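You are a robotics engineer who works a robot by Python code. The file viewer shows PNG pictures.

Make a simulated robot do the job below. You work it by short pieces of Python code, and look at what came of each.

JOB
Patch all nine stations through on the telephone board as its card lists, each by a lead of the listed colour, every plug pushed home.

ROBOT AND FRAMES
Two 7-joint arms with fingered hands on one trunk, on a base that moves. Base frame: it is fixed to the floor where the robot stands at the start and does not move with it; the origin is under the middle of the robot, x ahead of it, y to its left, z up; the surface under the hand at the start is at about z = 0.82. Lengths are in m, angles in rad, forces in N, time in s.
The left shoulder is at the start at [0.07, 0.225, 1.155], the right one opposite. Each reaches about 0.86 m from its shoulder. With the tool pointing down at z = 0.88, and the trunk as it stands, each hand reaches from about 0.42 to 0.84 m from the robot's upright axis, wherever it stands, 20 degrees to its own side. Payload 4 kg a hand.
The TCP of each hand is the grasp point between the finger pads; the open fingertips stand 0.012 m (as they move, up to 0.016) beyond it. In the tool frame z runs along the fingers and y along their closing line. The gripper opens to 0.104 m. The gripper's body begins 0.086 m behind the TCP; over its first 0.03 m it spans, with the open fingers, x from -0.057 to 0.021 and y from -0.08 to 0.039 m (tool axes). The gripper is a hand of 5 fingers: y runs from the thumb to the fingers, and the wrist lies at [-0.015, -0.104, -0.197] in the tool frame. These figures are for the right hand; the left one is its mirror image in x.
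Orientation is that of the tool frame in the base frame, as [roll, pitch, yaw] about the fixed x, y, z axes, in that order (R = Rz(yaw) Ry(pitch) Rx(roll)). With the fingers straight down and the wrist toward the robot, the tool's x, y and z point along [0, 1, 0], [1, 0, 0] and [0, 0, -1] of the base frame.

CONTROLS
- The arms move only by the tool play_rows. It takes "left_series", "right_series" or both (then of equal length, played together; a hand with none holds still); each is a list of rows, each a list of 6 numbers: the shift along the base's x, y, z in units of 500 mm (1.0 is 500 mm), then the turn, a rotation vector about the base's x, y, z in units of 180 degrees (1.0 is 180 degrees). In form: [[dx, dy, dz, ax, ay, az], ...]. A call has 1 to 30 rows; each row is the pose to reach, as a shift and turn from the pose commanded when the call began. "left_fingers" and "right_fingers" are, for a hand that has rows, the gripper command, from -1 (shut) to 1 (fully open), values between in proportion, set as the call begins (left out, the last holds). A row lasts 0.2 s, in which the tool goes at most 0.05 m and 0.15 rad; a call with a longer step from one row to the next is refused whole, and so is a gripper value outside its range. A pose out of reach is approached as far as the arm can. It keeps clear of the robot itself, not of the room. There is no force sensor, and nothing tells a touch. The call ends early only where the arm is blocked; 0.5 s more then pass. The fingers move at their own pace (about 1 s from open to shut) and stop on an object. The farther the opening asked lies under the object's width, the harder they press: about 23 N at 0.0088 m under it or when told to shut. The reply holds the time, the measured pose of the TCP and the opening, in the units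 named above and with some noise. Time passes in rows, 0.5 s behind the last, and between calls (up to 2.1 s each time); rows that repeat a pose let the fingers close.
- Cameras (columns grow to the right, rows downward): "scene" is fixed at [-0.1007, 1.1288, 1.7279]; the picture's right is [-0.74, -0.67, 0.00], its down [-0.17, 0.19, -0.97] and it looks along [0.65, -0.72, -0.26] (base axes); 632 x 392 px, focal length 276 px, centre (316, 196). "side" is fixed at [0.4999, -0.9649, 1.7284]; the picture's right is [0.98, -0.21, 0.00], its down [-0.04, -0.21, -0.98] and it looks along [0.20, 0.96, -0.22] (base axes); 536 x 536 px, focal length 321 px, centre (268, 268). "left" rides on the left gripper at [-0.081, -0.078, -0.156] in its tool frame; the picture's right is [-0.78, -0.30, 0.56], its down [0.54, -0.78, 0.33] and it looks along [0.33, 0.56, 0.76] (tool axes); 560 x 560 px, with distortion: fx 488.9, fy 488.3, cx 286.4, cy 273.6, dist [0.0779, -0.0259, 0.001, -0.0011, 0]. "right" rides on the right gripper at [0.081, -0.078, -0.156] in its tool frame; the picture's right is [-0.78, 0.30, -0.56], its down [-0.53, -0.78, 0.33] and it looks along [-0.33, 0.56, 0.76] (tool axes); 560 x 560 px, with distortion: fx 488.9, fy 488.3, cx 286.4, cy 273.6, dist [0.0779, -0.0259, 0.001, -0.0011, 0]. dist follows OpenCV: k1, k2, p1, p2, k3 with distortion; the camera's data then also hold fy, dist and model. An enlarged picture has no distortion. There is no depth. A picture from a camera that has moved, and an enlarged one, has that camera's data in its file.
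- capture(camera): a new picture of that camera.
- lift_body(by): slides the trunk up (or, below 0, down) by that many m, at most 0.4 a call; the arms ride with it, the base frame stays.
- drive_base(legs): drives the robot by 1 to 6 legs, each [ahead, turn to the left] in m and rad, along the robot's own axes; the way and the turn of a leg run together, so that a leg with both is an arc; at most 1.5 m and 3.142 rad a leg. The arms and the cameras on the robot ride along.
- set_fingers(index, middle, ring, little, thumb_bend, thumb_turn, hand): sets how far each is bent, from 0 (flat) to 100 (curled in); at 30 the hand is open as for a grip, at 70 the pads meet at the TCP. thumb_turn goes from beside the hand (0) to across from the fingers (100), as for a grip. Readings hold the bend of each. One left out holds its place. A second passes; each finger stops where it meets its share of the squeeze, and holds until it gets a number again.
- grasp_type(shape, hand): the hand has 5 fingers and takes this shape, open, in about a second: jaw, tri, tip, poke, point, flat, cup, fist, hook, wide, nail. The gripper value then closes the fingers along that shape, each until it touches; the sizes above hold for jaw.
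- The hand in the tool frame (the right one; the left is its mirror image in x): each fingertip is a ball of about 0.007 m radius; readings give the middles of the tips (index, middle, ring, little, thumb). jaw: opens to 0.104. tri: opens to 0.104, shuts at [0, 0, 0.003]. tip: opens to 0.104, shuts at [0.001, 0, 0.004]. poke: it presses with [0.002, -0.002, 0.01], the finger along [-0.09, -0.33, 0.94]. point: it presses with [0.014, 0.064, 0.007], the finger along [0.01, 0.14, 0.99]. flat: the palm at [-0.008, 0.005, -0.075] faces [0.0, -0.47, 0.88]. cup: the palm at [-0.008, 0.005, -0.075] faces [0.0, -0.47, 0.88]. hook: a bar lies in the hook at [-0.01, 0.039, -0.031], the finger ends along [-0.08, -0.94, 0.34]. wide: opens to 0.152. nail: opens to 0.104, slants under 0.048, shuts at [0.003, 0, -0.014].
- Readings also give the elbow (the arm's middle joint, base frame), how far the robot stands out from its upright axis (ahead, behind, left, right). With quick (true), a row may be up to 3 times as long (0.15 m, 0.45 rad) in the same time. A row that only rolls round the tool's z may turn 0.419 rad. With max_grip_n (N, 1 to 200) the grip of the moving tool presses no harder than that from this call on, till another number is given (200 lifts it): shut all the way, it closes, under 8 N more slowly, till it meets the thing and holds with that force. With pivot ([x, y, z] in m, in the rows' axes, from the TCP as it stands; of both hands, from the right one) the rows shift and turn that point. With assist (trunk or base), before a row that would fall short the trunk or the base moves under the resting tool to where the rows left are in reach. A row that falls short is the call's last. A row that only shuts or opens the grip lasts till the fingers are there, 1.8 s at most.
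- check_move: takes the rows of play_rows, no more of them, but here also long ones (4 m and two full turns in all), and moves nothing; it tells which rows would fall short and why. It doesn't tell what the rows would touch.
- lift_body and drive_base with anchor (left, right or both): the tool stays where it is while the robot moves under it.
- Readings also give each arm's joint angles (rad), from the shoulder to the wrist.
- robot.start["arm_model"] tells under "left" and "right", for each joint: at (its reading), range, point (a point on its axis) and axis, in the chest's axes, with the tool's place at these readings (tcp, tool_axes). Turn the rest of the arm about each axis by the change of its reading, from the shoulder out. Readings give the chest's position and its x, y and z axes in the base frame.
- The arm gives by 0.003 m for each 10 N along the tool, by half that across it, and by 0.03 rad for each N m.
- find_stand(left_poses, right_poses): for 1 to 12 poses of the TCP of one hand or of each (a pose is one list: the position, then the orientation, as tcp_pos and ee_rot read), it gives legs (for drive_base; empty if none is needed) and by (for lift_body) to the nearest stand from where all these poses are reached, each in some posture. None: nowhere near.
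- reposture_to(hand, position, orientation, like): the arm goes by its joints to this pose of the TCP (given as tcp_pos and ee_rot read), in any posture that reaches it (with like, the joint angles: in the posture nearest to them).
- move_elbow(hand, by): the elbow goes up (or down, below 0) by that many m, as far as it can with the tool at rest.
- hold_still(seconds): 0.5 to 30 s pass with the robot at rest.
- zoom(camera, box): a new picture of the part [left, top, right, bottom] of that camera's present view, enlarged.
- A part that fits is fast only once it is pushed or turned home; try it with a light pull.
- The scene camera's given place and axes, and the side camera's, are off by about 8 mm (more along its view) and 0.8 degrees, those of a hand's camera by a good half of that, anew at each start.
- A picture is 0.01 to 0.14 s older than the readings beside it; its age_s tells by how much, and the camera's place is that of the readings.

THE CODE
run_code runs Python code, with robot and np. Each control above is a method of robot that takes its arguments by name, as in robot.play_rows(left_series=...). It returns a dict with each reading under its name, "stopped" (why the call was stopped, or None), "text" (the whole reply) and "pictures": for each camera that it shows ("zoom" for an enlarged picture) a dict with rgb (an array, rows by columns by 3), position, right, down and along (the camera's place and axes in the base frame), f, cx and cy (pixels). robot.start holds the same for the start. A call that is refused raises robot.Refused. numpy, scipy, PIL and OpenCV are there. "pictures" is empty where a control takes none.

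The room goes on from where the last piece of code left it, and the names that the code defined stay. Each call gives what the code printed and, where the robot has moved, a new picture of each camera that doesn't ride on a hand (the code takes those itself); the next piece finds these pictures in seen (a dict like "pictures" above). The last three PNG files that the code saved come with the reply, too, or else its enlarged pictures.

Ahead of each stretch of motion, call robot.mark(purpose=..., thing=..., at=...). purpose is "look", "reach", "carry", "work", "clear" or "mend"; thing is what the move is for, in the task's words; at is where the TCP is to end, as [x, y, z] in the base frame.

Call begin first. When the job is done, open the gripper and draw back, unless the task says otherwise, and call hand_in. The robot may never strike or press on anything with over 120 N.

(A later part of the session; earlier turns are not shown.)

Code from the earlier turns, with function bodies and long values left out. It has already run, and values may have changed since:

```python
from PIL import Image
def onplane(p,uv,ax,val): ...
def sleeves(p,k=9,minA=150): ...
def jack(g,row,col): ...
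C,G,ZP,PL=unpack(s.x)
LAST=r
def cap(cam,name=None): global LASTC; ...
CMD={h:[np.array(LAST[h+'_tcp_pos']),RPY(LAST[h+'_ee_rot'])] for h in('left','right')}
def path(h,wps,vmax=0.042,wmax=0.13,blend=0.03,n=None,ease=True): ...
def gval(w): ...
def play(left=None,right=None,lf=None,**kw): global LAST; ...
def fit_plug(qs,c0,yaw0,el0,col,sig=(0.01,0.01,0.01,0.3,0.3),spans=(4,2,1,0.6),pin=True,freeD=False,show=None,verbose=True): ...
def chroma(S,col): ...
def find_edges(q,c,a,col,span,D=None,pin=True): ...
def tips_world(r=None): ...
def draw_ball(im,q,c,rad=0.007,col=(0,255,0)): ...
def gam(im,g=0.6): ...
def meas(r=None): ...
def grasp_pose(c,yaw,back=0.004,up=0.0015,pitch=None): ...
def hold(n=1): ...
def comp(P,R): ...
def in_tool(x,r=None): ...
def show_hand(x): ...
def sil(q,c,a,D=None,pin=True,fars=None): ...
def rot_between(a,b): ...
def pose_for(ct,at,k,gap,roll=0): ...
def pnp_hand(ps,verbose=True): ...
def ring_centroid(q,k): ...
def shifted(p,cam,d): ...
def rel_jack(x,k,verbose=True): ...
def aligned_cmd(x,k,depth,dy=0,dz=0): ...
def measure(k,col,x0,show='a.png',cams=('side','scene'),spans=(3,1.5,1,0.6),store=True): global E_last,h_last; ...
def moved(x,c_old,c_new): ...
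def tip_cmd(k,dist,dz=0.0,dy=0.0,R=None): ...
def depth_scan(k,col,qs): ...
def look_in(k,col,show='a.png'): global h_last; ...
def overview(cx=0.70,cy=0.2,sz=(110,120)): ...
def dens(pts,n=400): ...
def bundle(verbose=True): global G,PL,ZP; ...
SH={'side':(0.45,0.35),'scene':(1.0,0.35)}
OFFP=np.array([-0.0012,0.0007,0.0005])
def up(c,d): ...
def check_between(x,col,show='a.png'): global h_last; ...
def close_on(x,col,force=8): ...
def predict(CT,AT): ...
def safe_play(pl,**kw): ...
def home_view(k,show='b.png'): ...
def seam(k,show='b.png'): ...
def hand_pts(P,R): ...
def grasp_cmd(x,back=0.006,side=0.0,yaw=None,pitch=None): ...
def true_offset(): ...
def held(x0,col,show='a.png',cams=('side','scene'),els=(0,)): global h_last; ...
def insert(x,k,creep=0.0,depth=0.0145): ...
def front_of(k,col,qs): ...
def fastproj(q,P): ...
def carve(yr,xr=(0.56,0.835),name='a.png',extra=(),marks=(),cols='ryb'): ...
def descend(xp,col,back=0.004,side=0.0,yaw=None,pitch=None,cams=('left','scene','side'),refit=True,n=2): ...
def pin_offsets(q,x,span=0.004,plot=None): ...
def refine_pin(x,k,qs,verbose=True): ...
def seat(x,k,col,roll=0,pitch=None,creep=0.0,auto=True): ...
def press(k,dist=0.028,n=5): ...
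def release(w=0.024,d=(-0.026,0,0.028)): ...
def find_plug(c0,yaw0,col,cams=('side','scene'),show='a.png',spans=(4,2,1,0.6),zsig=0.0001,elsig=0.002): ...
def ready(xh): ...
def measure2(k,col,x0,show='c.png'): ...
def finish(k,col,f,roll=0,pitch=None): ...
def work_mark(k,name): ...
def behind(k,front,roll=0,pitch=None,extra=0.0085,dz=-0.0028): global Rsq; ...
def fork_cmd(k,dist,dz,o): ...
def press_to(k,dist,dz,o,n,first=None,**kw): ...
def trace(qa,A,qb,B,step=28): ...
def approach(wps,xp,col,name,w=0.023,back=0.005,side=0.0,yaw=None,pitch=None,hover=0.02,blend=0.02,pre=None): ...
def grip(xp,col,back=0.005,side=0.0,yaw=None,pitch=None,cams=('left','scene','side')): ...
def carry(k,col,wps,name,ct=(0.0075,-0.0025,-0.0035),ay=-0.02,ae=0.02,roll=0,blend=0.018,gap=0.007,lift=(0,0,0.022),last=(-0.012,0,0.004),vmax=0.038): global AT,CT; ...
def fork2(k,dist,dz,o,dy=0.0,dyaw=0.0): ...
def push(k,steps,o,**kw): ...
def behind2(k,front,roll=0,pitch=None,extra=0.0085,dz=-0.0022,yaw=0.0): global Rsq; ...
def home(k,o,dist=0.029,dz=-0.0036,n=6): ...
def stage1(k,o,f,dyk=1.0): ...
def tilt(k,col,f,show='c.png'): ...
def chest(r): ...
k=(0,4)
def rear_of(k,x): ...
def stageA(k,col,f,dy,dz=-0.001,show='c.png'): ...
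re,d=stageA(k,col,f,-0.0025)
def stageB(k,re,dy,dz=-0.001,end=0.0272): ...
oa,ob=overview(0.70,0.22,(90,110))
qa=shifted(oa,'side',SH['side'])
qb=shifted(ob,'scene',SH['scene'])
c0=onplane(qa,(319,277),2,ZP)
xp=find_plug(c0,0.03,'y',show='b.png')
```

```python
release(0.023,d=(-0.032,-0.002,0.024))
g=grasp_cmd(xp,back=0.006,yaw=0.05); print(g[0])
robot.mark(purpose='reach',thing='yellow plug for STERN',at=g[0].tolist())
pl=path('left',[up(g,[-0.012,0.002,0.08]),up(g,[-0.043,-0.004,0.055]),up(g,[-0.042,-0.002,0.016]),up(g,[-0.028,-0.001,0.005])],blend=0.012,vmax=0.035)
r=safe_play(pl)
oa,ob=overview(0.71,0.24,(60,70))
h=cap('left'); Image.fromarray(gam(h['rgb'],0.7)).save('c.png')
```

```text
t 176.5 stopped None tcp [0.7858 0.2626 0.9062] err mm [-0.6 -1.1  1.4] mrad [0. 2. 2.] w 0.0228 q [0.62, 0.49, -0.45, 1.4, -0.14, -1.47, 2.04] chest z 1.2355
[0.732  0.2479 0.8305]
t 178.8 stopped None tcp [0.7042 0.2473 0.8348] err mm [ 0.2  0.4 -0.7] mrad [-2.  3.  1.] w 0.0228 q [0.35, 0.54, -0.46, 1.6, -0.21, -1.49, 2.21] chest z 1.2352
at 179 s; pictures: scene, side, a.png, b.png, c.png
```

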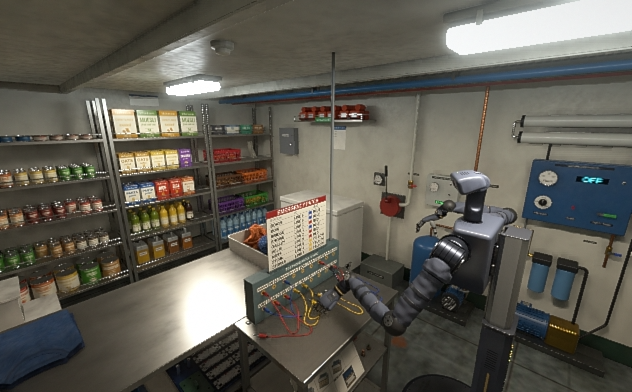

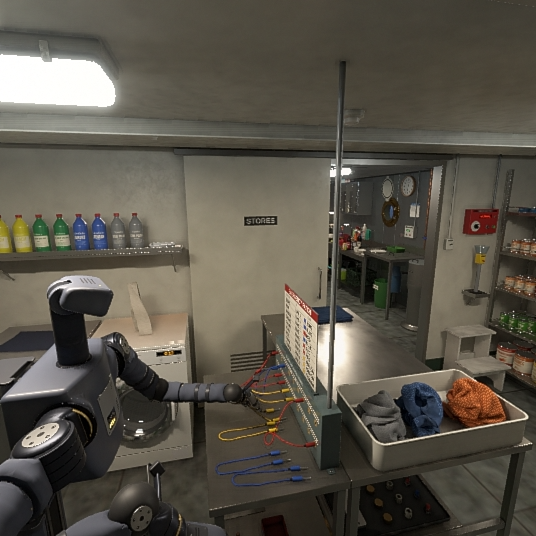

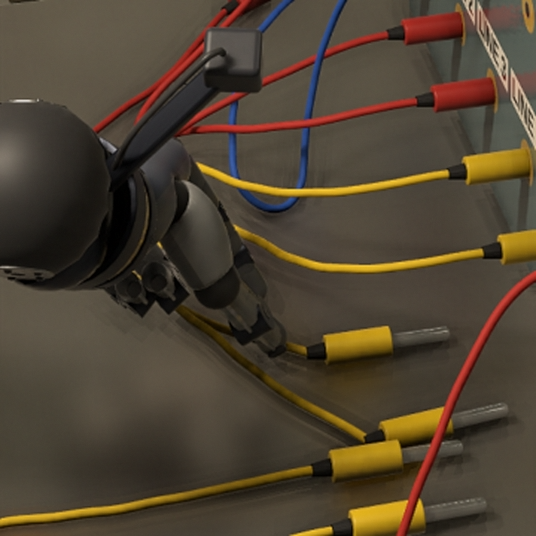

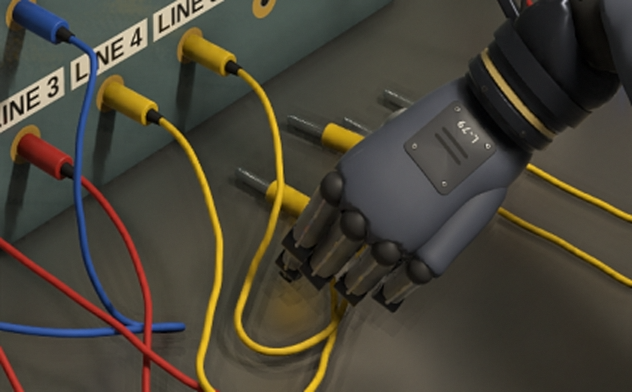

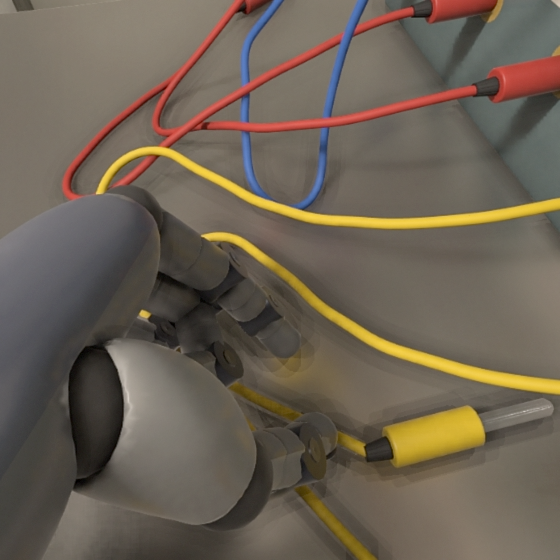

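```python
qa=shifted(oa,'side',SH['side']); qb=shifted(ob,'scene',SH['scene'])
c0=onplane(qa,(358,343),2,ZP); print(c0)
xp=find_plug(c0,0.05,'y',cams=('side','scene'),show='b.png')
np.set_printoptions(precision=3)
print('L5 strand'); print(trace(qa,[(482,254),(440,261),(390,268),(340,269),(300,262),(270,248),(240,232)],qb,[(240,70),(258,88),(272,120),(279,160),(277,205),(262,250),(245,290),(238,315)]))
np.set_printoptions(precision=4)
print(onplane(qa,(415,425),2,ZP),onplane(qa,(365,460),2,ZP),onplane(qa,(386,518),2,ZP))
print([np.round(onplane(qa,u,2,0.824),3) for u in [(305,351),(280,345),(240,333),(200,315),(360,436),(300,400),(250,365),(200,328)]])
print(tips_world())
```

```text
[0.7489 0.2198 0.8291]
plug [0.7488 0.2184 0.8292] yaw 0.019 el -0.025 sd mm [0.06 0.06 0.05] [0.003 0.003] n [67, 50] inl 86 
L5 strand
[[0.806 0.202 0.881 0.   ]
 [0.798 0.203 0.88  0.   ]
 [0.79  0.205 0.879 0.   ]
 [0.782 0.208 0.876 0.   ]
 [0.774 0.212 0.873 0.   ]
 [0.767 0.216 0.87  0.   ]
 [0.759 0.222 0.867 0.   ]
 [0.752 0.228 0.863 0.   ]
 [0.745 0.235 0.86  0.   ]
 [0.737 0.243 0.856 0.   ]
 [0.731 0.252 0.853 0.   ]
 [0.724 0.264 0.849 0.   ]
 [0.719 0.276 0.846 0.   ]
 [0.713 0.289 0.842 0.   ]
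 [0.707 0.302 0.839 0.   ]]
[0.7625 0.1568 0.8291] [0.7348 0.1387 0.8291] [0.7359 0.1003 0.8291]
[array([0.724, 0.226, 0.824]), array([0.713, 0.233, 0.824]), array([0.695, 0.246, 0.824]), array([0.678, 0.264, 0.824]), array([0.737, 0.161, 0.824]), array([0.715, 0.192, 0.824]), array([0.696, 0.222, 0.824]), array([0.677, 0.254, 0.824])]
[[0.7055 0.2656 0.8312]
 [0.6703 0.2421 0.8698]
 [0.6532 0.2384 0.8658]
 [0.6388 0.2361 0.8646]
 [0.7071 0.2273 0.8323]]
at 179 s; pictures: b.png
```

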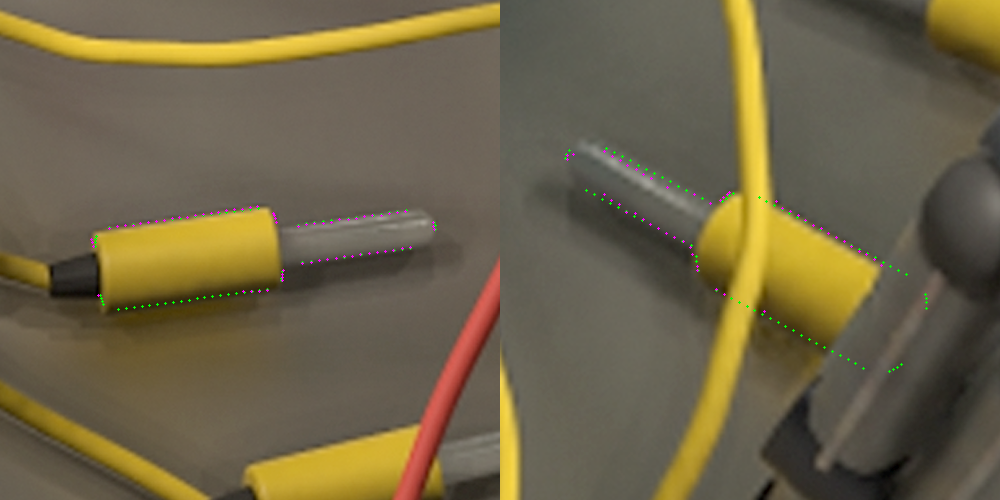

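```python
g=grasp_cmd(xp,back=0.006,yaw=0.04)
robot.mark(purpose='reach',thing='yellow plug for STERN',at=g[0].tolist())
c=tuple(CMD['left'])
r=safe_play(path('left',[up(c,[0.003,-0.008,0.006]),up(g,[-0.028,0.002,0.010]),up(g,[-0.016,0,0.007])],blend=0.008,n=3))
xp2=find_plug(xp[:3],xp[3],'y',cams=('left','side'),show='b.png')
h=cap('left'); Image.fromarray(gam(h['rgb'],0.7)).save('c.png')
```

```text
t 180.0 stopped None tcp [0.7271 0.2186 0.838 ] err mm [1.5 0.3 0.5] mrad [-2.  6.  2.] w 0.0228 q [0.42, 0.46, -0.49, 1.53, -0.25, -1.51, 2.2] chest z 1.2352
plug [0.7488 0.2184 0.8291] yaw 0.019 el 0.000 sd mm [10.  10.   0.1] [0.3   0.002] n [0, 0] inl 0
at 180 s; pictures: scene, side, b.png, c.png
```

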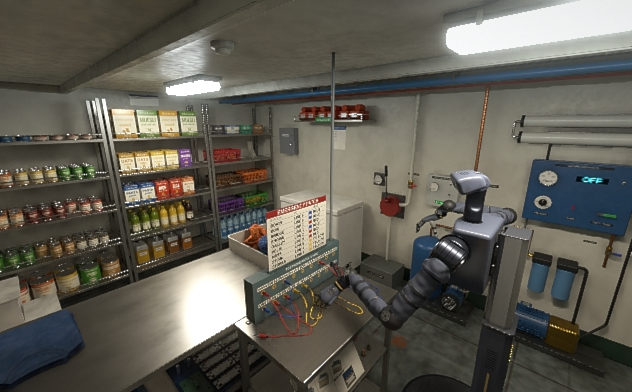

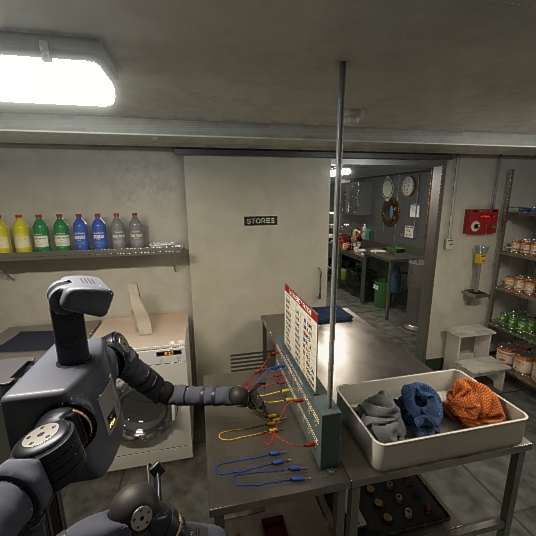

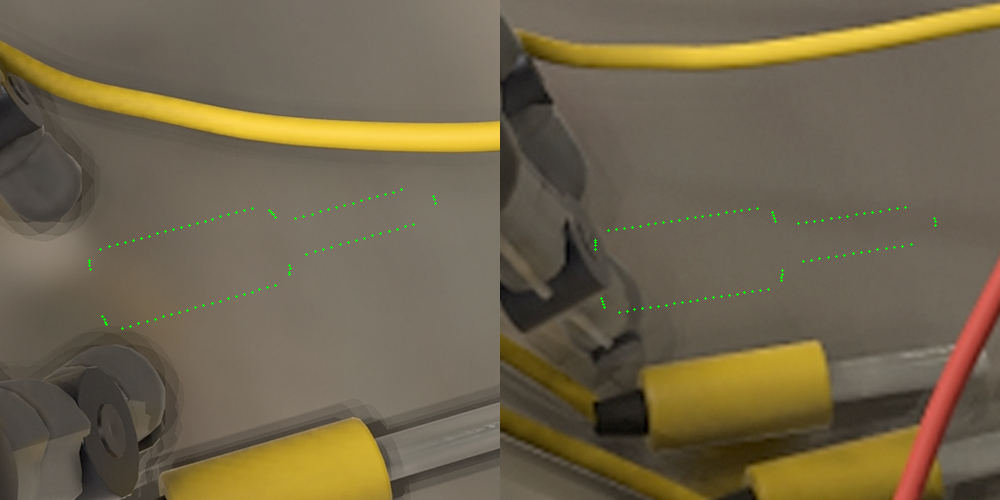

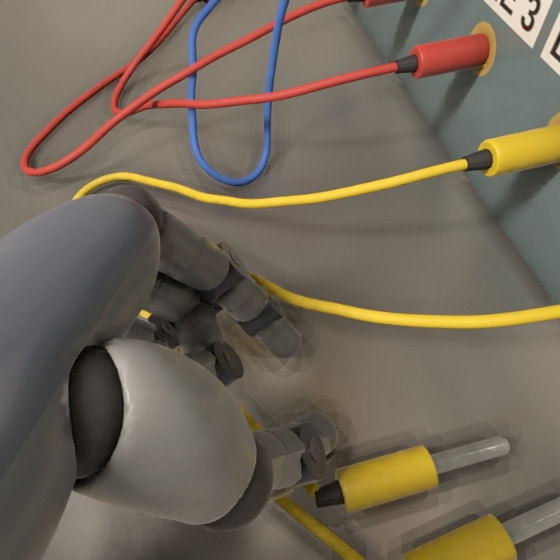

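```python
oa,ob=overview(0.73,0.18,(50,60))
qa=shifted(oa,'side',SH['side']); qb=shifted(ob,'scene',SH['scene'])
for s in sleeves(oa,11,200): print(s,np.round(onplane(qa,s[1:3],2,ZP),4))
xp=find_plug([0.75,0.185,ZP],0.0,'y',cams=('left','side'),show='c.png')
```

```text
('r', 70.2, 21.1, 1331, 84.4, 25.9) [0.6835 0.4136 0.8291]
('r', 236.1, 8.0, 932, 89.2, 10.4) [0.759  0.4076 0.8291]
('r', 459.7, 261.0, 2953, 222.0, 24.9) [0.8133 0.2129 0.8291]
('r', 383.8, 417.4, 1154, 92.4, 12.3) [0.7619 0.1301 0.8291]
('r', 313.8, 517.8, 1948, 114.7, 32.1) [0.7246 0.084  0.8291]
('y', 467.7, 58.6, 2627, 80.0, 32.8) [0.8522 0.347  0.8291]
('y', 313.0, 91.4, 2235, 197.6, 11.7) [0.7797 0.3379 0.8291]
('y', 503.1, 154.9, 2323, 64.9, 35.9) [0.849  0.2765 0.8291]
('y', 351.5, 177.3, 2433, 202.6, 14.1) [0.7827 0.2754 0.8291]
('y', 323.2, 330.5, 2515, 80.6, 30.8) [0.7501 0.1834 0.8291]
('y', 332.8, 393.9, 4685, 134.3, 41.2) [0.7458 0.147  0.8291]
('y', 322.3, 473.6, 3422, 69.6, 53.4) [0.7326 0.1056 0.8291]
('y', 373.6, 482.2, 334, 22.4, 14.6) [0.7501 0.0972 0.8291]
('y', 194.0, 514.8, 1781, 155.5, 11.6) [0.6822 0.0948 0.8291]
plug [0.7501 0.1805 0.8296] yaw 0.010 el -0.014 sd mm [0.04 0.02 0.06] [0.001 0.003] n [85, 66] inl 122
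at 180 s; pictures: a.png, b.png, c.png
```

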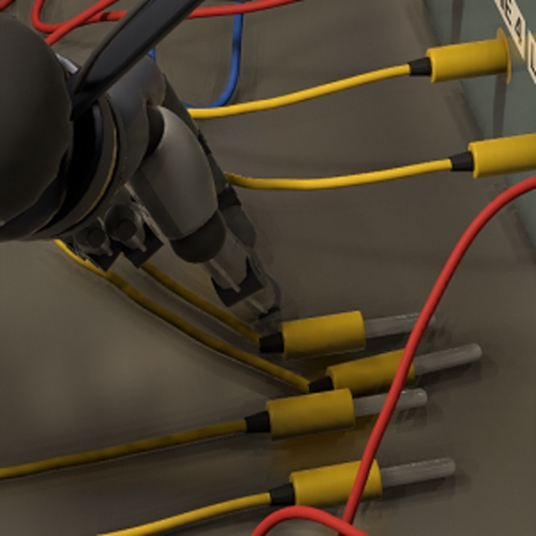

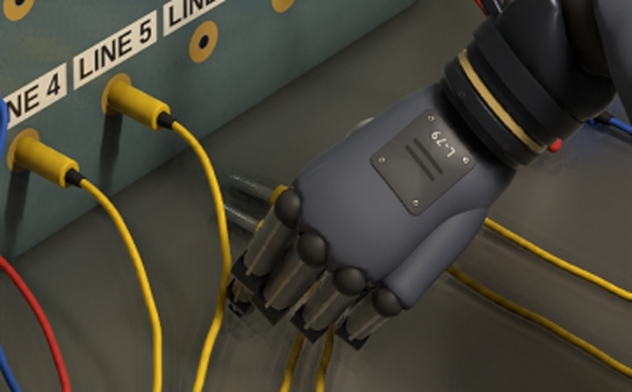

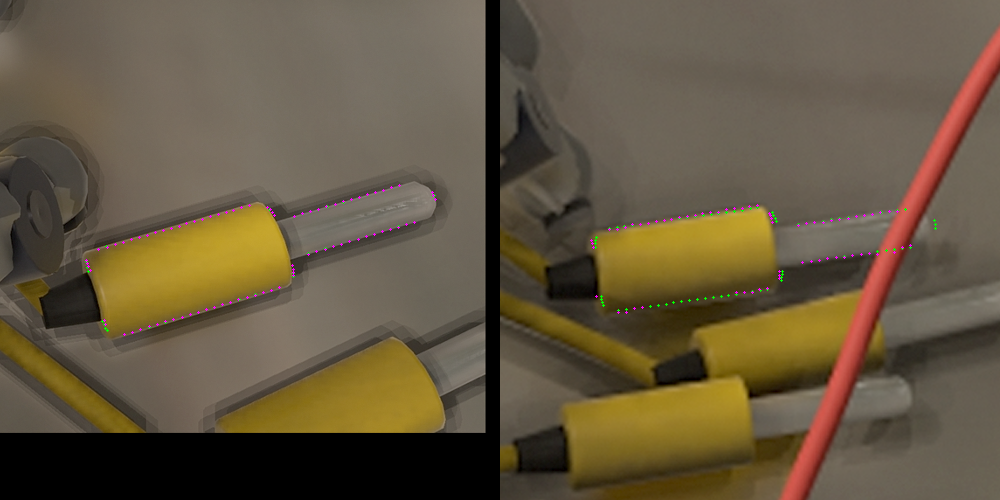

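```python
for i in range(4):
    rr=robot.capture(camera='left'); print({kk:v for kk,v in rr['pictures']['left'].items() if kk=='age_s'}, rr.get('time_s'))
    find_plug(xp[:3],xp[3],'y',cams=('left',),show=None,spans=(1.5,1,0.6))
x9=find_plug([0.7625,0.157,ZP],0.15,'y',cams=('left','side'),show='c.png')
```

```text
{'age_s': 0.015} None
plug [0.7502 0.1805 0.8292] yaw 0.008 el -0.000 sd mm [0.05 0.03 0.13] [0.001 0.002] n [86] inl 79 
{'age_s': 0.015} None
plug [0.7502 0.1805 0.8292] yaw 0.008 el -0.000 sd mm [0.05 0.03 0.14] [0.001 0.002] n [85] inl 79 
{'age_s': 0.015} None
plug [0.7502 0.1805 0.8291] yaw 0.008 el -0.000 sd mm [0.04 0.02 0.12] [0.001 0.002] n [86] inl 80 
{'age_s': 0.015} None
plug [0.7502 0.1805 0.8292] yaw 0.008 el -0.000 sd mm [0.05 0.03 0.14] [0.001 0.002] n [86] inl 79 
plug [0.7626 0.1537 0.8296] yaw 0.112 el -0.011 sd mm [0.08 0.02 0.05] [0.001 0.002] n [54, 59] inl 85 
at 180 s; pictures: c.png
```

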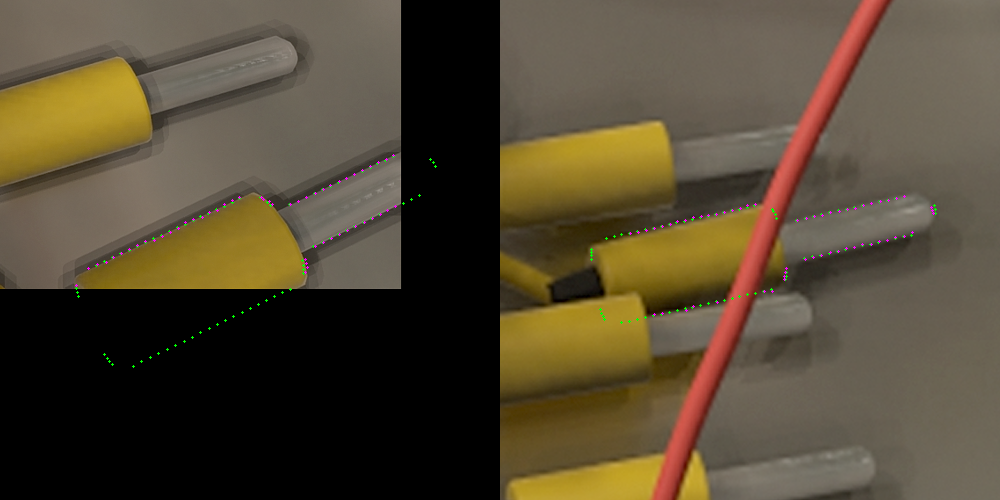

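```python
g=grasp_cmd(xp,back=0.006,side=0.0015,yaw=0.03)
robot.mark(purpose='reach',thing='yellow plug for STERN',at=g[0].tolist())
c=tuple(CMD['left'])
r=safe_play(path('left',[up(c,[-0.001,-0.008,0.013]),up(g,[-0.004,0.002,0.021]),up(g,[0,0,0.019])],blend=0.008,n=3),lf=gval(0.0198))
oa,ob=overview(0.73,0.18,(50,60))
xp2=find_plug(xp[:3],xp[3],'y',cams=('left','side'),show='c.png',spans=(6,4,2,1,0.6))
```

```text
t 181.0 stopped None tcp [0.7428 0.1822 0.8511] err mm [0.  0.3 1.6] mrad [-2.  4.  3.] w 0.0188 q [0.48, 0.38, -0.52, 1.5, -0.29, -1.56, 2.19] chest z 1.2352
plug [0.7493 0.1801 0.8297] yaw 0.003 el -0.003 sd mm [0.04 0.06 0.09] [0.002 0.003] n [71, 53] inl 81
at 181 s; pictures: scene, side, a.png, b.png, c.png
```

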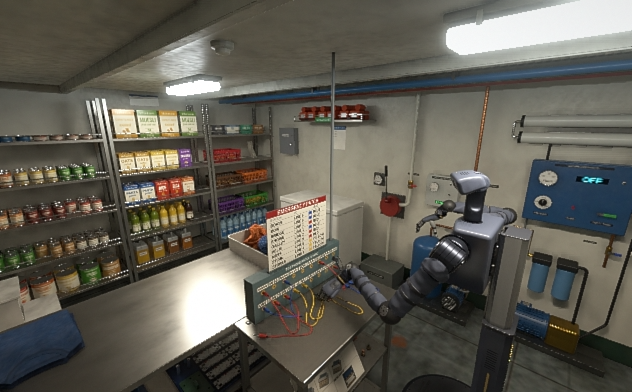

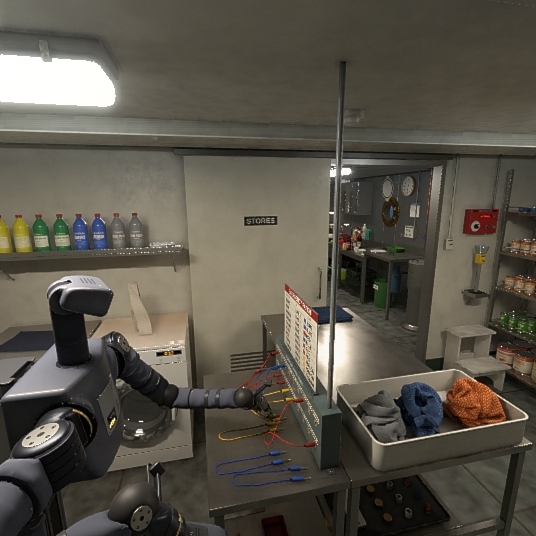

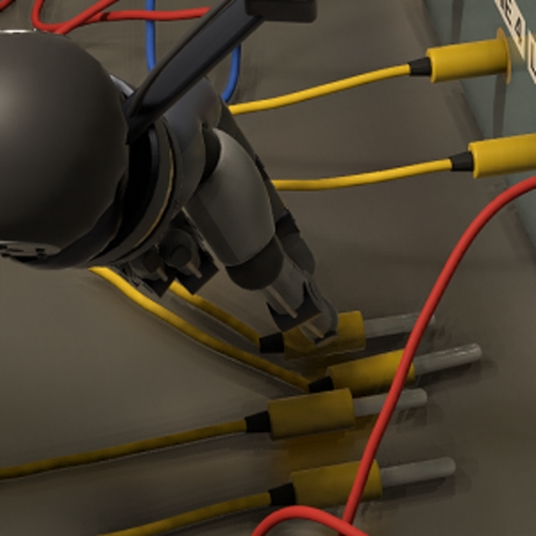

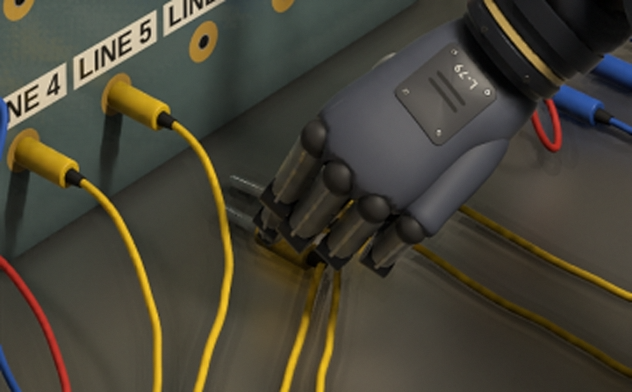

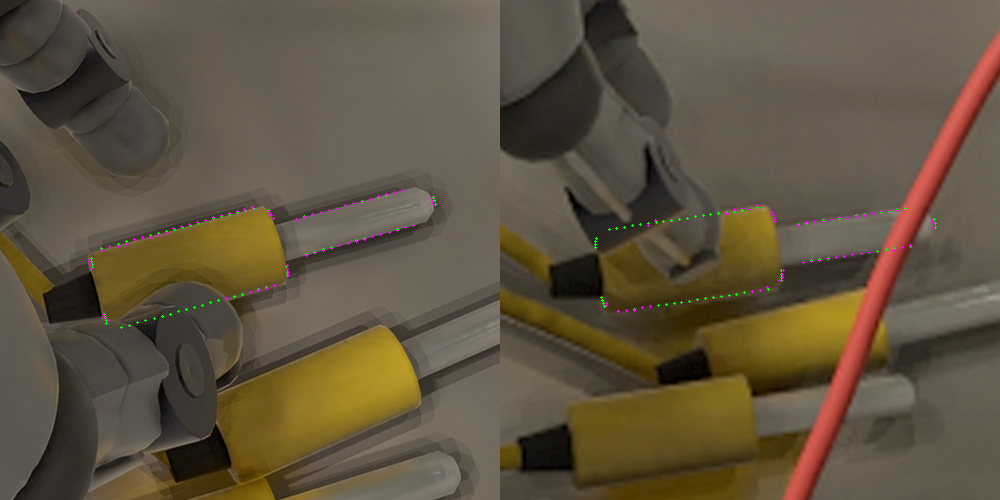

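```python
xh=grip(xp2,'y',yaw=0.02,back=0.0062,side=0.0006,cams=('left','side'))
```

```text
pnp [(0, 4)] [ 0.7 -0.6 -0.4 -0.2 -0.2  0. ] res px 0.0
offset [-0.2  0.6  1.8]
plug [0.7493 0.1801 0.8298] yaw 0.003 el -0.006 sd mm [0.03 0.06 0.1 ] [0.002 0.004] n [72, 55] inl 87 
t 182.1 stopped None tcp [0.7416 0.1836 0.8306] err mm [0.5 2.8 0.9] mrad [ 2. -3. -3.] w 0.019 q [0.46, 0.39, -0.55, 1.46, -0.29, -1.51, 2.22] chest z 1.234
[[0.7445 0.2004 0.8282]
 [0.7449 0.1663 0.8289]]
in hand (fwd,left,up mm from TCP) [ 8.28 -3.72 -0.49] axis [ 1.    -0.011 -0.002] tipmid [ 3.1 -0.3 -2.1]
t 182.8 stopped None tcp [0.7412 0.1829 0.8319] err mm [0.1 2.1 2.2] mrad [-1. -5. -0.] w 0.0077 q [0.46, 0.39, -0.55, 1.47, -0.29, -1.51, 2.23] chest z 1.2339
[-0.0016, 0.0112, 0.005] [-0.0015, -0.0139, 0.0038]
in hand (fwd,left,up mm from TCP) [ 9.29 -4.14 -2.98] axis [ 1.    -0.007 -0.028] tipmid [ 3.8 -1.3 -2.7]
at 183 s; pictures: scene, side, b.png, a.png
```

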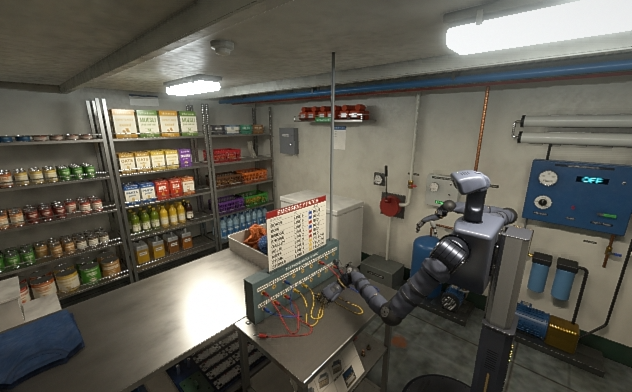

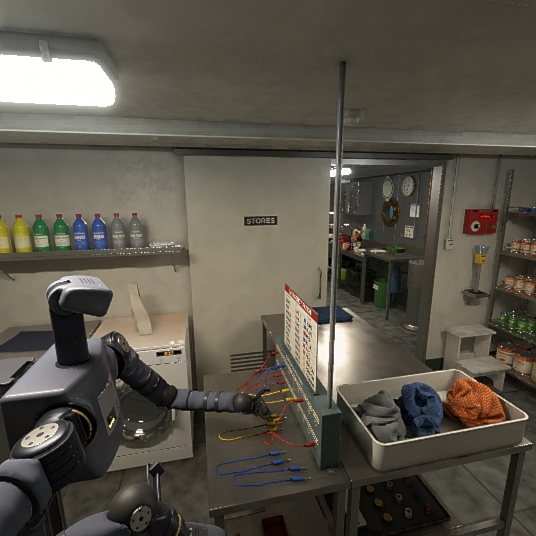

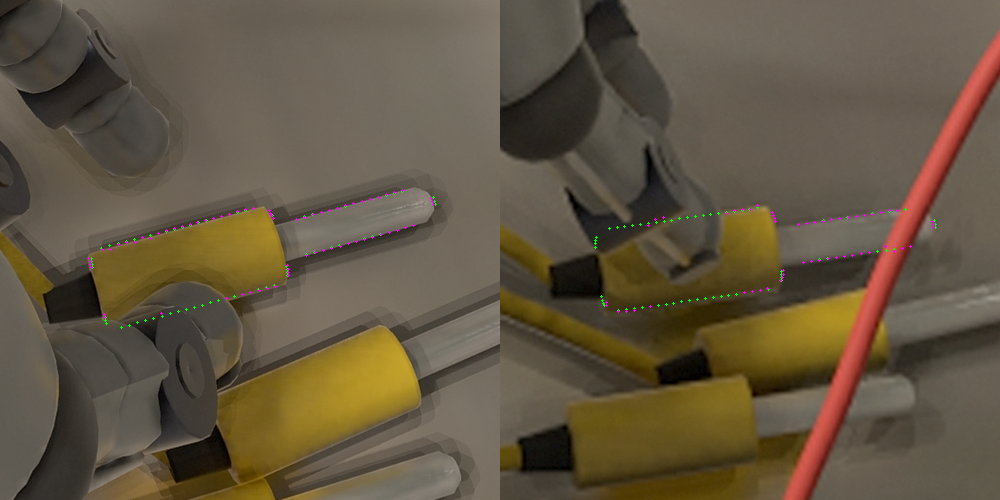

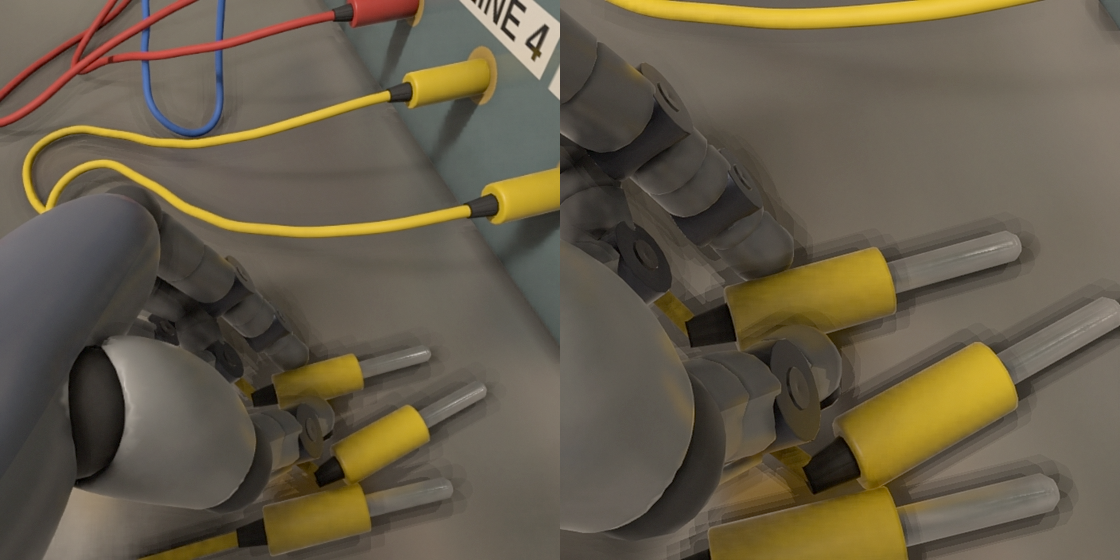

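```python
k=(1,6); col='y'
x=carry(k,col,[[0.742,0.165,0.885],[0.752,0.142,0.958]],'yellow plug to STERN',ct=(0.0085,-0.0025,-0.0035),lift=(0,-0.002,0.02),last=(-0.012,0,0.001))
oa,ob=overview(0.70,0.2,(90,110))
```

```text
t 184.7 stopped None tcp [0.7876 0.1397 0.9703] err mm [-0.2  1.5  0.7] mrad [ 0. -1. -5.] w 0.0081 q [0.75, 0.28, -0.55, 1.47, -0.26, -1.79, 2.04] chest z 1.2341
7 [-0.0009, 0.0109, 0.0034] [-0.0006, -0.0119, 0.0028]
pnp [(1, 6), (1, 4), (1, 5), (1, 3), (1, 4), (0, 6), (1, 6)] [ 0.6 -1.1  1.2 -0.2  0.4  0.3] res px 0.2
plug [0.7966 0.1381 0.965 ] yaw -0.055 el -0.045 sd mm [0.02 0.03 0.06] [0.001 0.003] n [75, 49, 47] inl 139 
tip rel jack mm (in,left,up) [-5.62 -1.52 -3.52] yaw -0.065 el -0.045
pin refine mm [-0.16  0.21] [-0.001 -0.003] res [ 0.21  0.08 -0.05 -0.32 -0.18  0.  ]
tip rel jack mm (in,left,up) [-5.62 -1.7  -3.37] yaw -0.066 el -0.048
pin refine mm [-0.16  0.21] [-0.001 -0.003] res [ 0.21  0.08 -0.05 -0.32 -0.18  0.  ]
tip rel jack mm (in,left,up) [-5.63 -1.7  -3.37] yaw -0.066 el -0.048
in hand (fwd,left,up mm from TCP) [ 9.06 -1.98 -4.82] axis [ 0.996 -0.081 -0.027] tipmid [ 2.4 -0.5 -2.1]
at 185 s; pictures: scene, side, c.png, a.png, b.png
```

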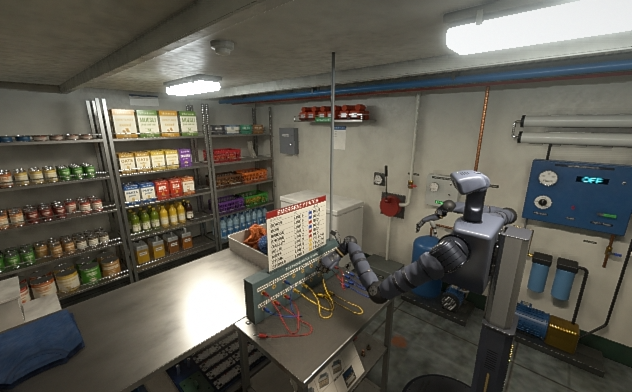

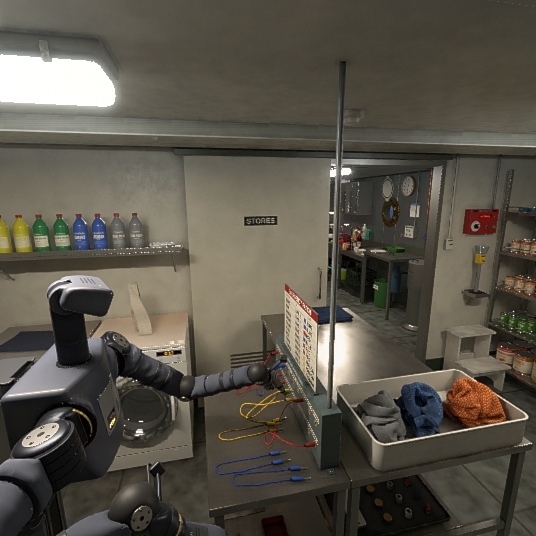

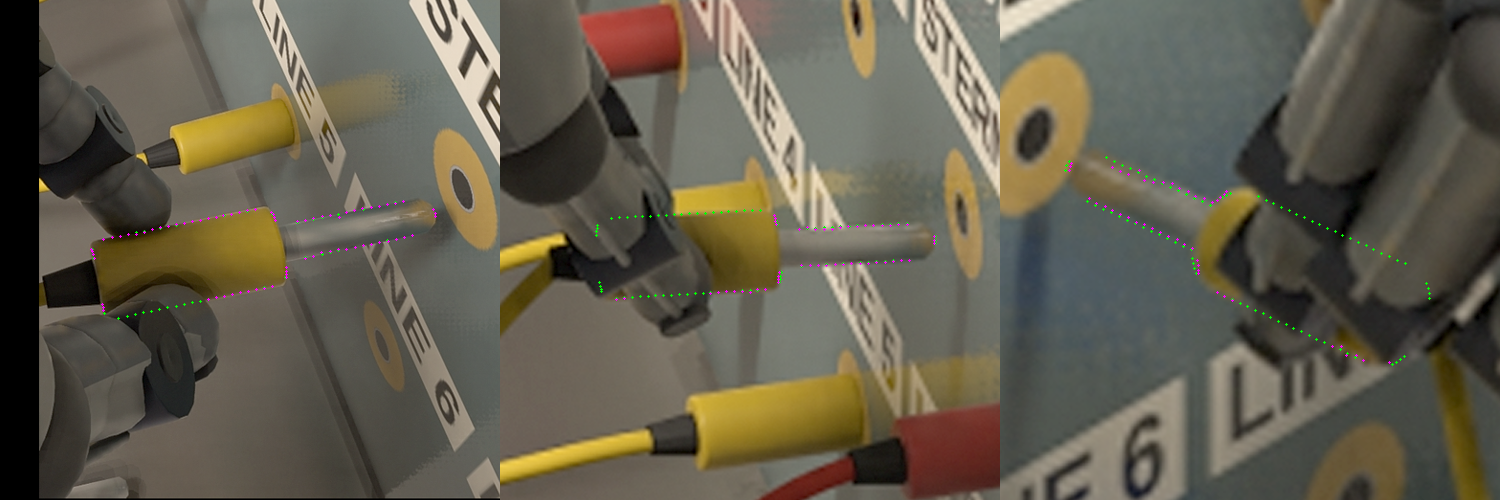

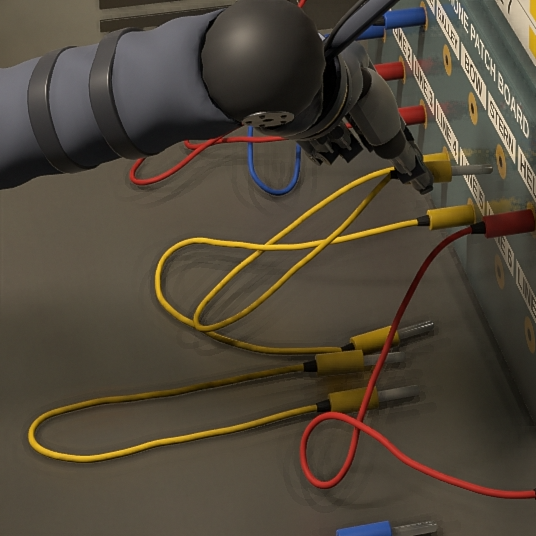

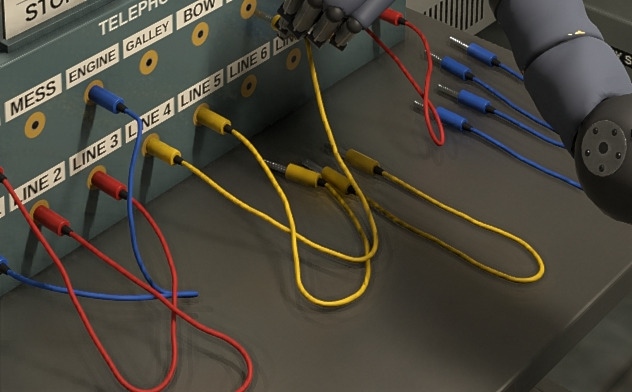

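```python
work_mark(k,'yellow plug into STERN')
insert(x,k)
qs=look_in(k,col); f=front_of(k,col,qs); print(f)
```

```text
t 186.4 stopped None tcp [0.8054 0.1383 0.9715] err mm [-2.1  1.9  1.2] mrad [ 4. -1.  2.] w 0.0108 q [0.79, 0.23, -0.55, 1.36, -0.32, -1.76, 2.12] chest z 1.2341
left [(np.float64(61.7), np.float64(59.5)), (np.float64(50.0), np.float64(18.0))]; side [(np.float64(68.2), np.float64(55.7)), (np.float64(33.7), np.float64(18.7)), (np.float64(3.5), np.float64(-0.0))]; scene [(np.float64(70.8), np.float64(64.7)), (np.float64(51.0), np.float64(46.0)), (np.float64(27.0), np.float64(19.5))]; 
0.01799999999999996
at 186 s; pictures: scene, side, a.png
```

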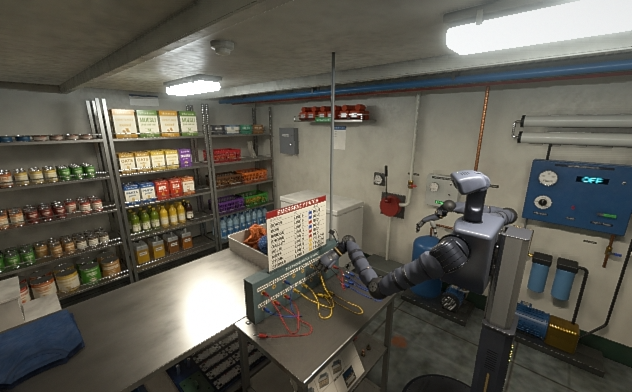

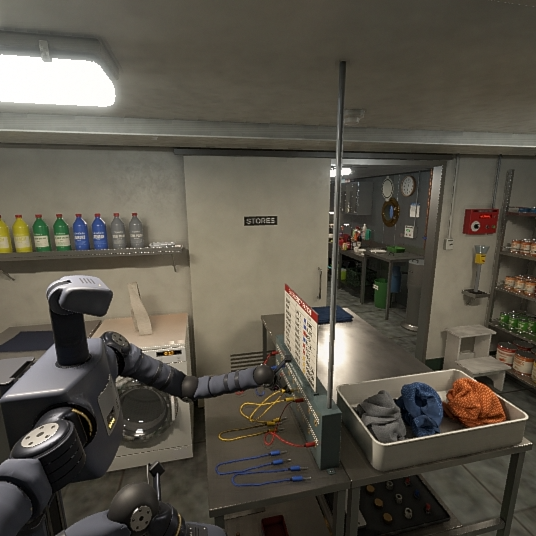

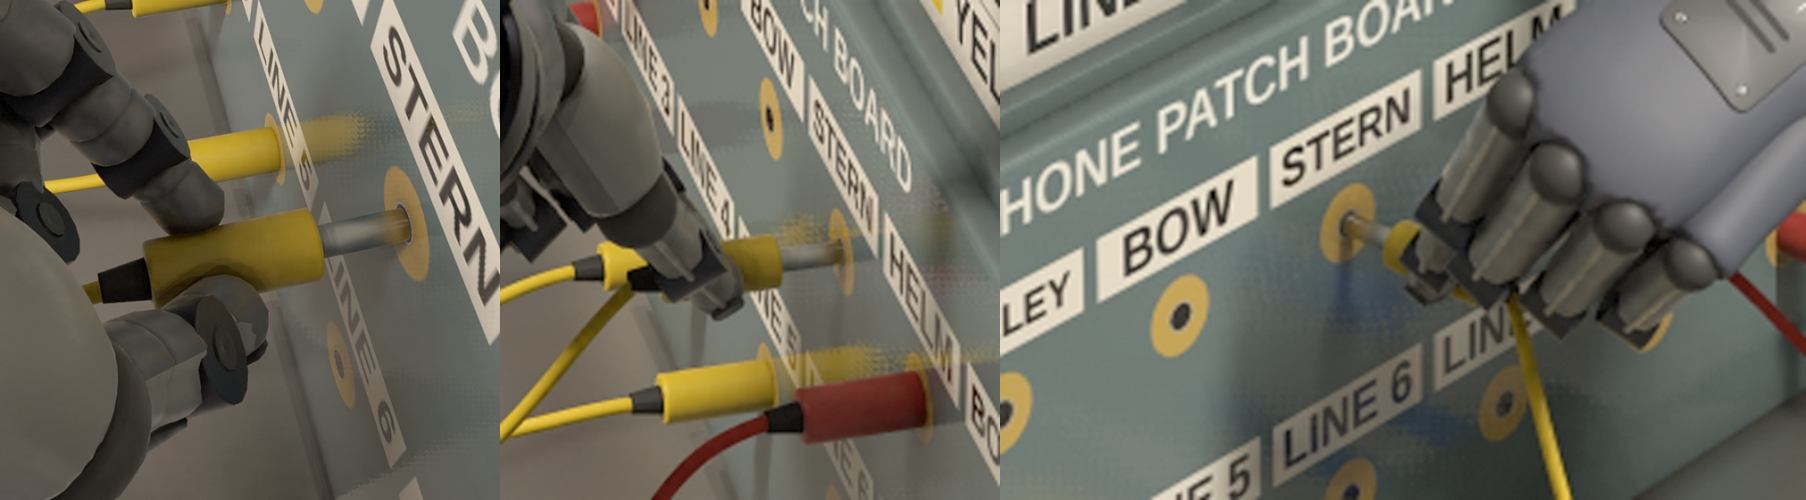

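```python
def fork_in(k,col,f,roll=0,pitch=None,dz0=-0.0015):
    o,mid=behind2(k,f,roll=roll,pitch=pitch,dz=dz0)
    xt=tilt(k,col,f+0.0005); re=rear_of(k,xt)
    assert abs(re[1])<0.004 and abs(re[2])<0.005 and mid[0]<re[0]-0.0055 and abs(re[0]+f+0.032)<0.003,(re,mid)
    s=np.clip((9-k[1])/7,0,1)
    dy=float(np.clip(-0.6*mid[1]+0.2*re[1]-0.0018*s,-0.004,0.001)); dz=float(np.clip(dz0-0.6*(mid[2]+0.0013),-0.003,0.0005))
    print('dy,dz',round(dy*1000,1),round(dz*1000,1))
    re,d=stageA(k,col,-re[0]-0.032,dy,dz); return re,d,dy,dz
re,d,dy,dz=fork_in(k,col,f)
```

```text
t 188.1 stopped None tcp [0.7884 0.1371 0.9675] err mm [0.  0.5 0.5] mrad [ 2. -4.  1.] w 0.0199 q [0.73, 0.28, -0.54, 1.49, -0.27, -1.76, 2.04] chest z 1.2355
pnp [(1, 3), (1, 4), (1, 4), (1, 5), (1, 6)] [-0.1 -1.8  2.1 -1.3  1.   0.3] res px 0.2
offset [-1.8  0.3 -0.4] OFFP [-1.2  0.7  0.5] true tip mid [-59.7  -0.8  -2.5]
pnp [(1, 6), (1, 4), (1, 5), (1, 3), (1, 4), (1, 5)] [-0.2 -1.8  2.  -1.3  1.   0.3] res px 0.3
plug [0.8139 0.1365 0.9654] yaw 0.017 el 0.024 sd mm [0.03 0.03 0.05] [0.001 0.002] n [77, 67, 51] inl 139 
tip rel jack mm (in,left,up) [11.78 -0.    0.04] yaw 0.007 el 0.024
rear [-50.2   -0.41  -1.44]; front [-18.21  -0.2   -0.68]; mouth [ 0.29 -0.08 -0.24]; 
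dy,dz -0.3 -0.8
t 190.4 stopped None tcp [0.7966 0.1381 0.9724] err mm [-5.8  1.7  4.6] mrad [ 3. -7.  4.] w 0.0 q [0.77, 0.28, -0.56, 1.44, -0.25, -1.74, 2.05] chest z 1.235
defl [-4.6  1.   4.1] tips [[-47.5, 3.6, 4.5], [-51.9, -1.6, 4.8]]
pnp [(1, 6), (1, 4), (1, 5), (1, 4), (1, 6)] [ 0.4 -1.3  2.1 -1.6  0.5 -0.2] res px 0.2
plug [0.8204 0.1366 0.9651] yaw 0.016 el 0.037 sd mm [0.03 0.03 0.04] [0.002 0.003] n [77, 72, 66] inl 129 
tip rel jack mm (in,left,up) [18.23 -0.01  0.35] yaw 0.006 el 0.037
rear [-43.73  -0.36  -1.96]; front [-11.75  -0.18  -0.76]; mouth [ 0.75 -0.11 -0.29];
at 190 s; pictures: scene, side, c.png
```

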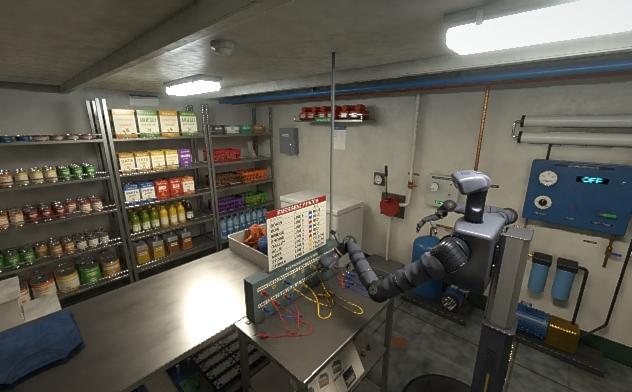

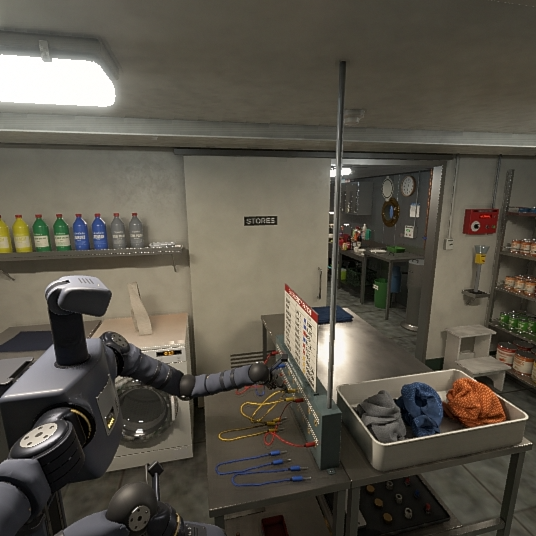

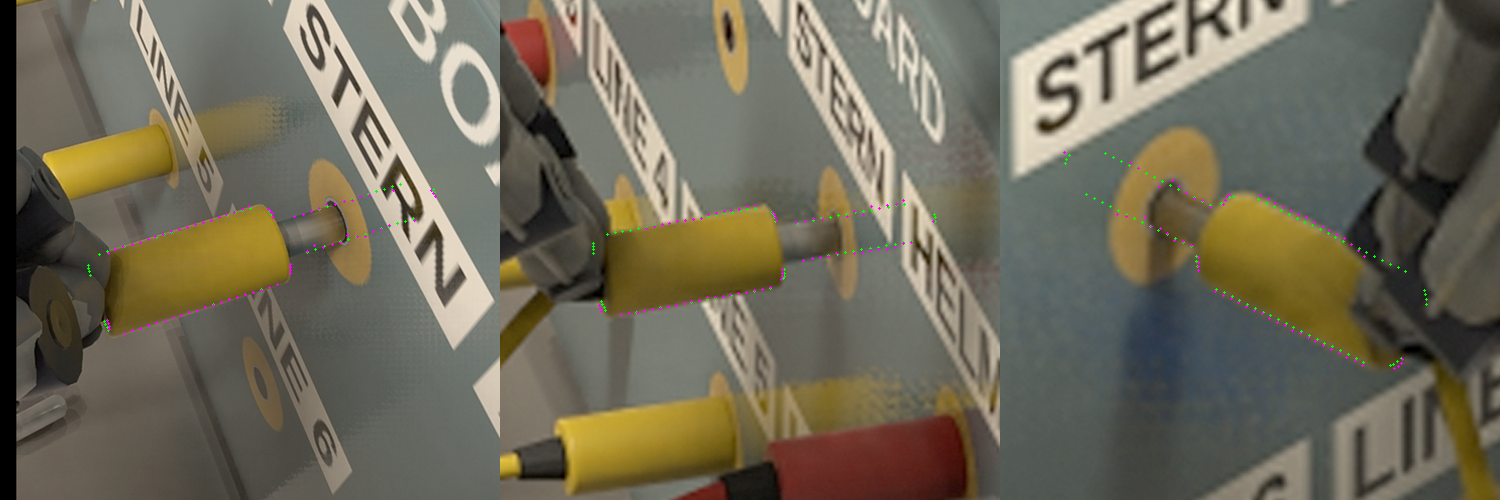

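```python
robot.mark(purpose='mend',thing='fork on the STERN plug rode up',at=(jack(G,*k)+[-0.055,0,-0.001]).tolist())
f=0.0118
tg=fork2(k,f+0.0395,-0.0045,OFFP,dy=-0.0005)
play(left=[up(CMD['left'],[-0.006,0,0]),tg],lf=gval(0.016))
o=true_offset(); mid=tips_world()[[0,4]].mean(0)-np.array(LAST['left_tcp_pos'])+CMD['left'][0]+o-jack(G,*k); print(np.round(o*1000,1),np.round(mid*1000,1))
xt=tilt(k,col,f); re=rear_of(k,xt)
```

```text
t 191.3 stopped None tcp [0.7958 0.1371 0.9641] err mm [0.2 0.9 0.1] mrad [ 3. -3.  1.] w 0.014 q [0.75, 0.28, -0.56, 1.45, -0.26, -1.74, 2.06] chest z 1.2343
pnp [(1, 3), (1, 4), (1, 5), (1, 6)] [ 0.4 -0.3  0.9 -0.2  0.2 -0.2] res px 0.1
[-0.2  0.8  0.1] [-50.2  -1.5  -5.3]
pnp [(1, 6), (1, 4), (1, 5), (1, 3), (1, 4), (1, 5)] [ 0.  -0.1  1.  -0.3  0.1 -0.3] res px 0.5
plug [0.8204 0.1369 0.9657] yaw 0.009 el 0.019 sd mm [0.03 0.03 0.05] [0.002 0.003] n [80, 69, 50] inl 133 
tip rel jack mm (in,left,up) [18.31  0.01  0.16] yaw -0.001 el 0.019
rear [-43.68   0.07  -1.04]; front [-11.68   0.03  -0.4 ]; mouth [ 0.11  0.01 -0.17];
at 191 s; pictures: scene, side, c.png
```

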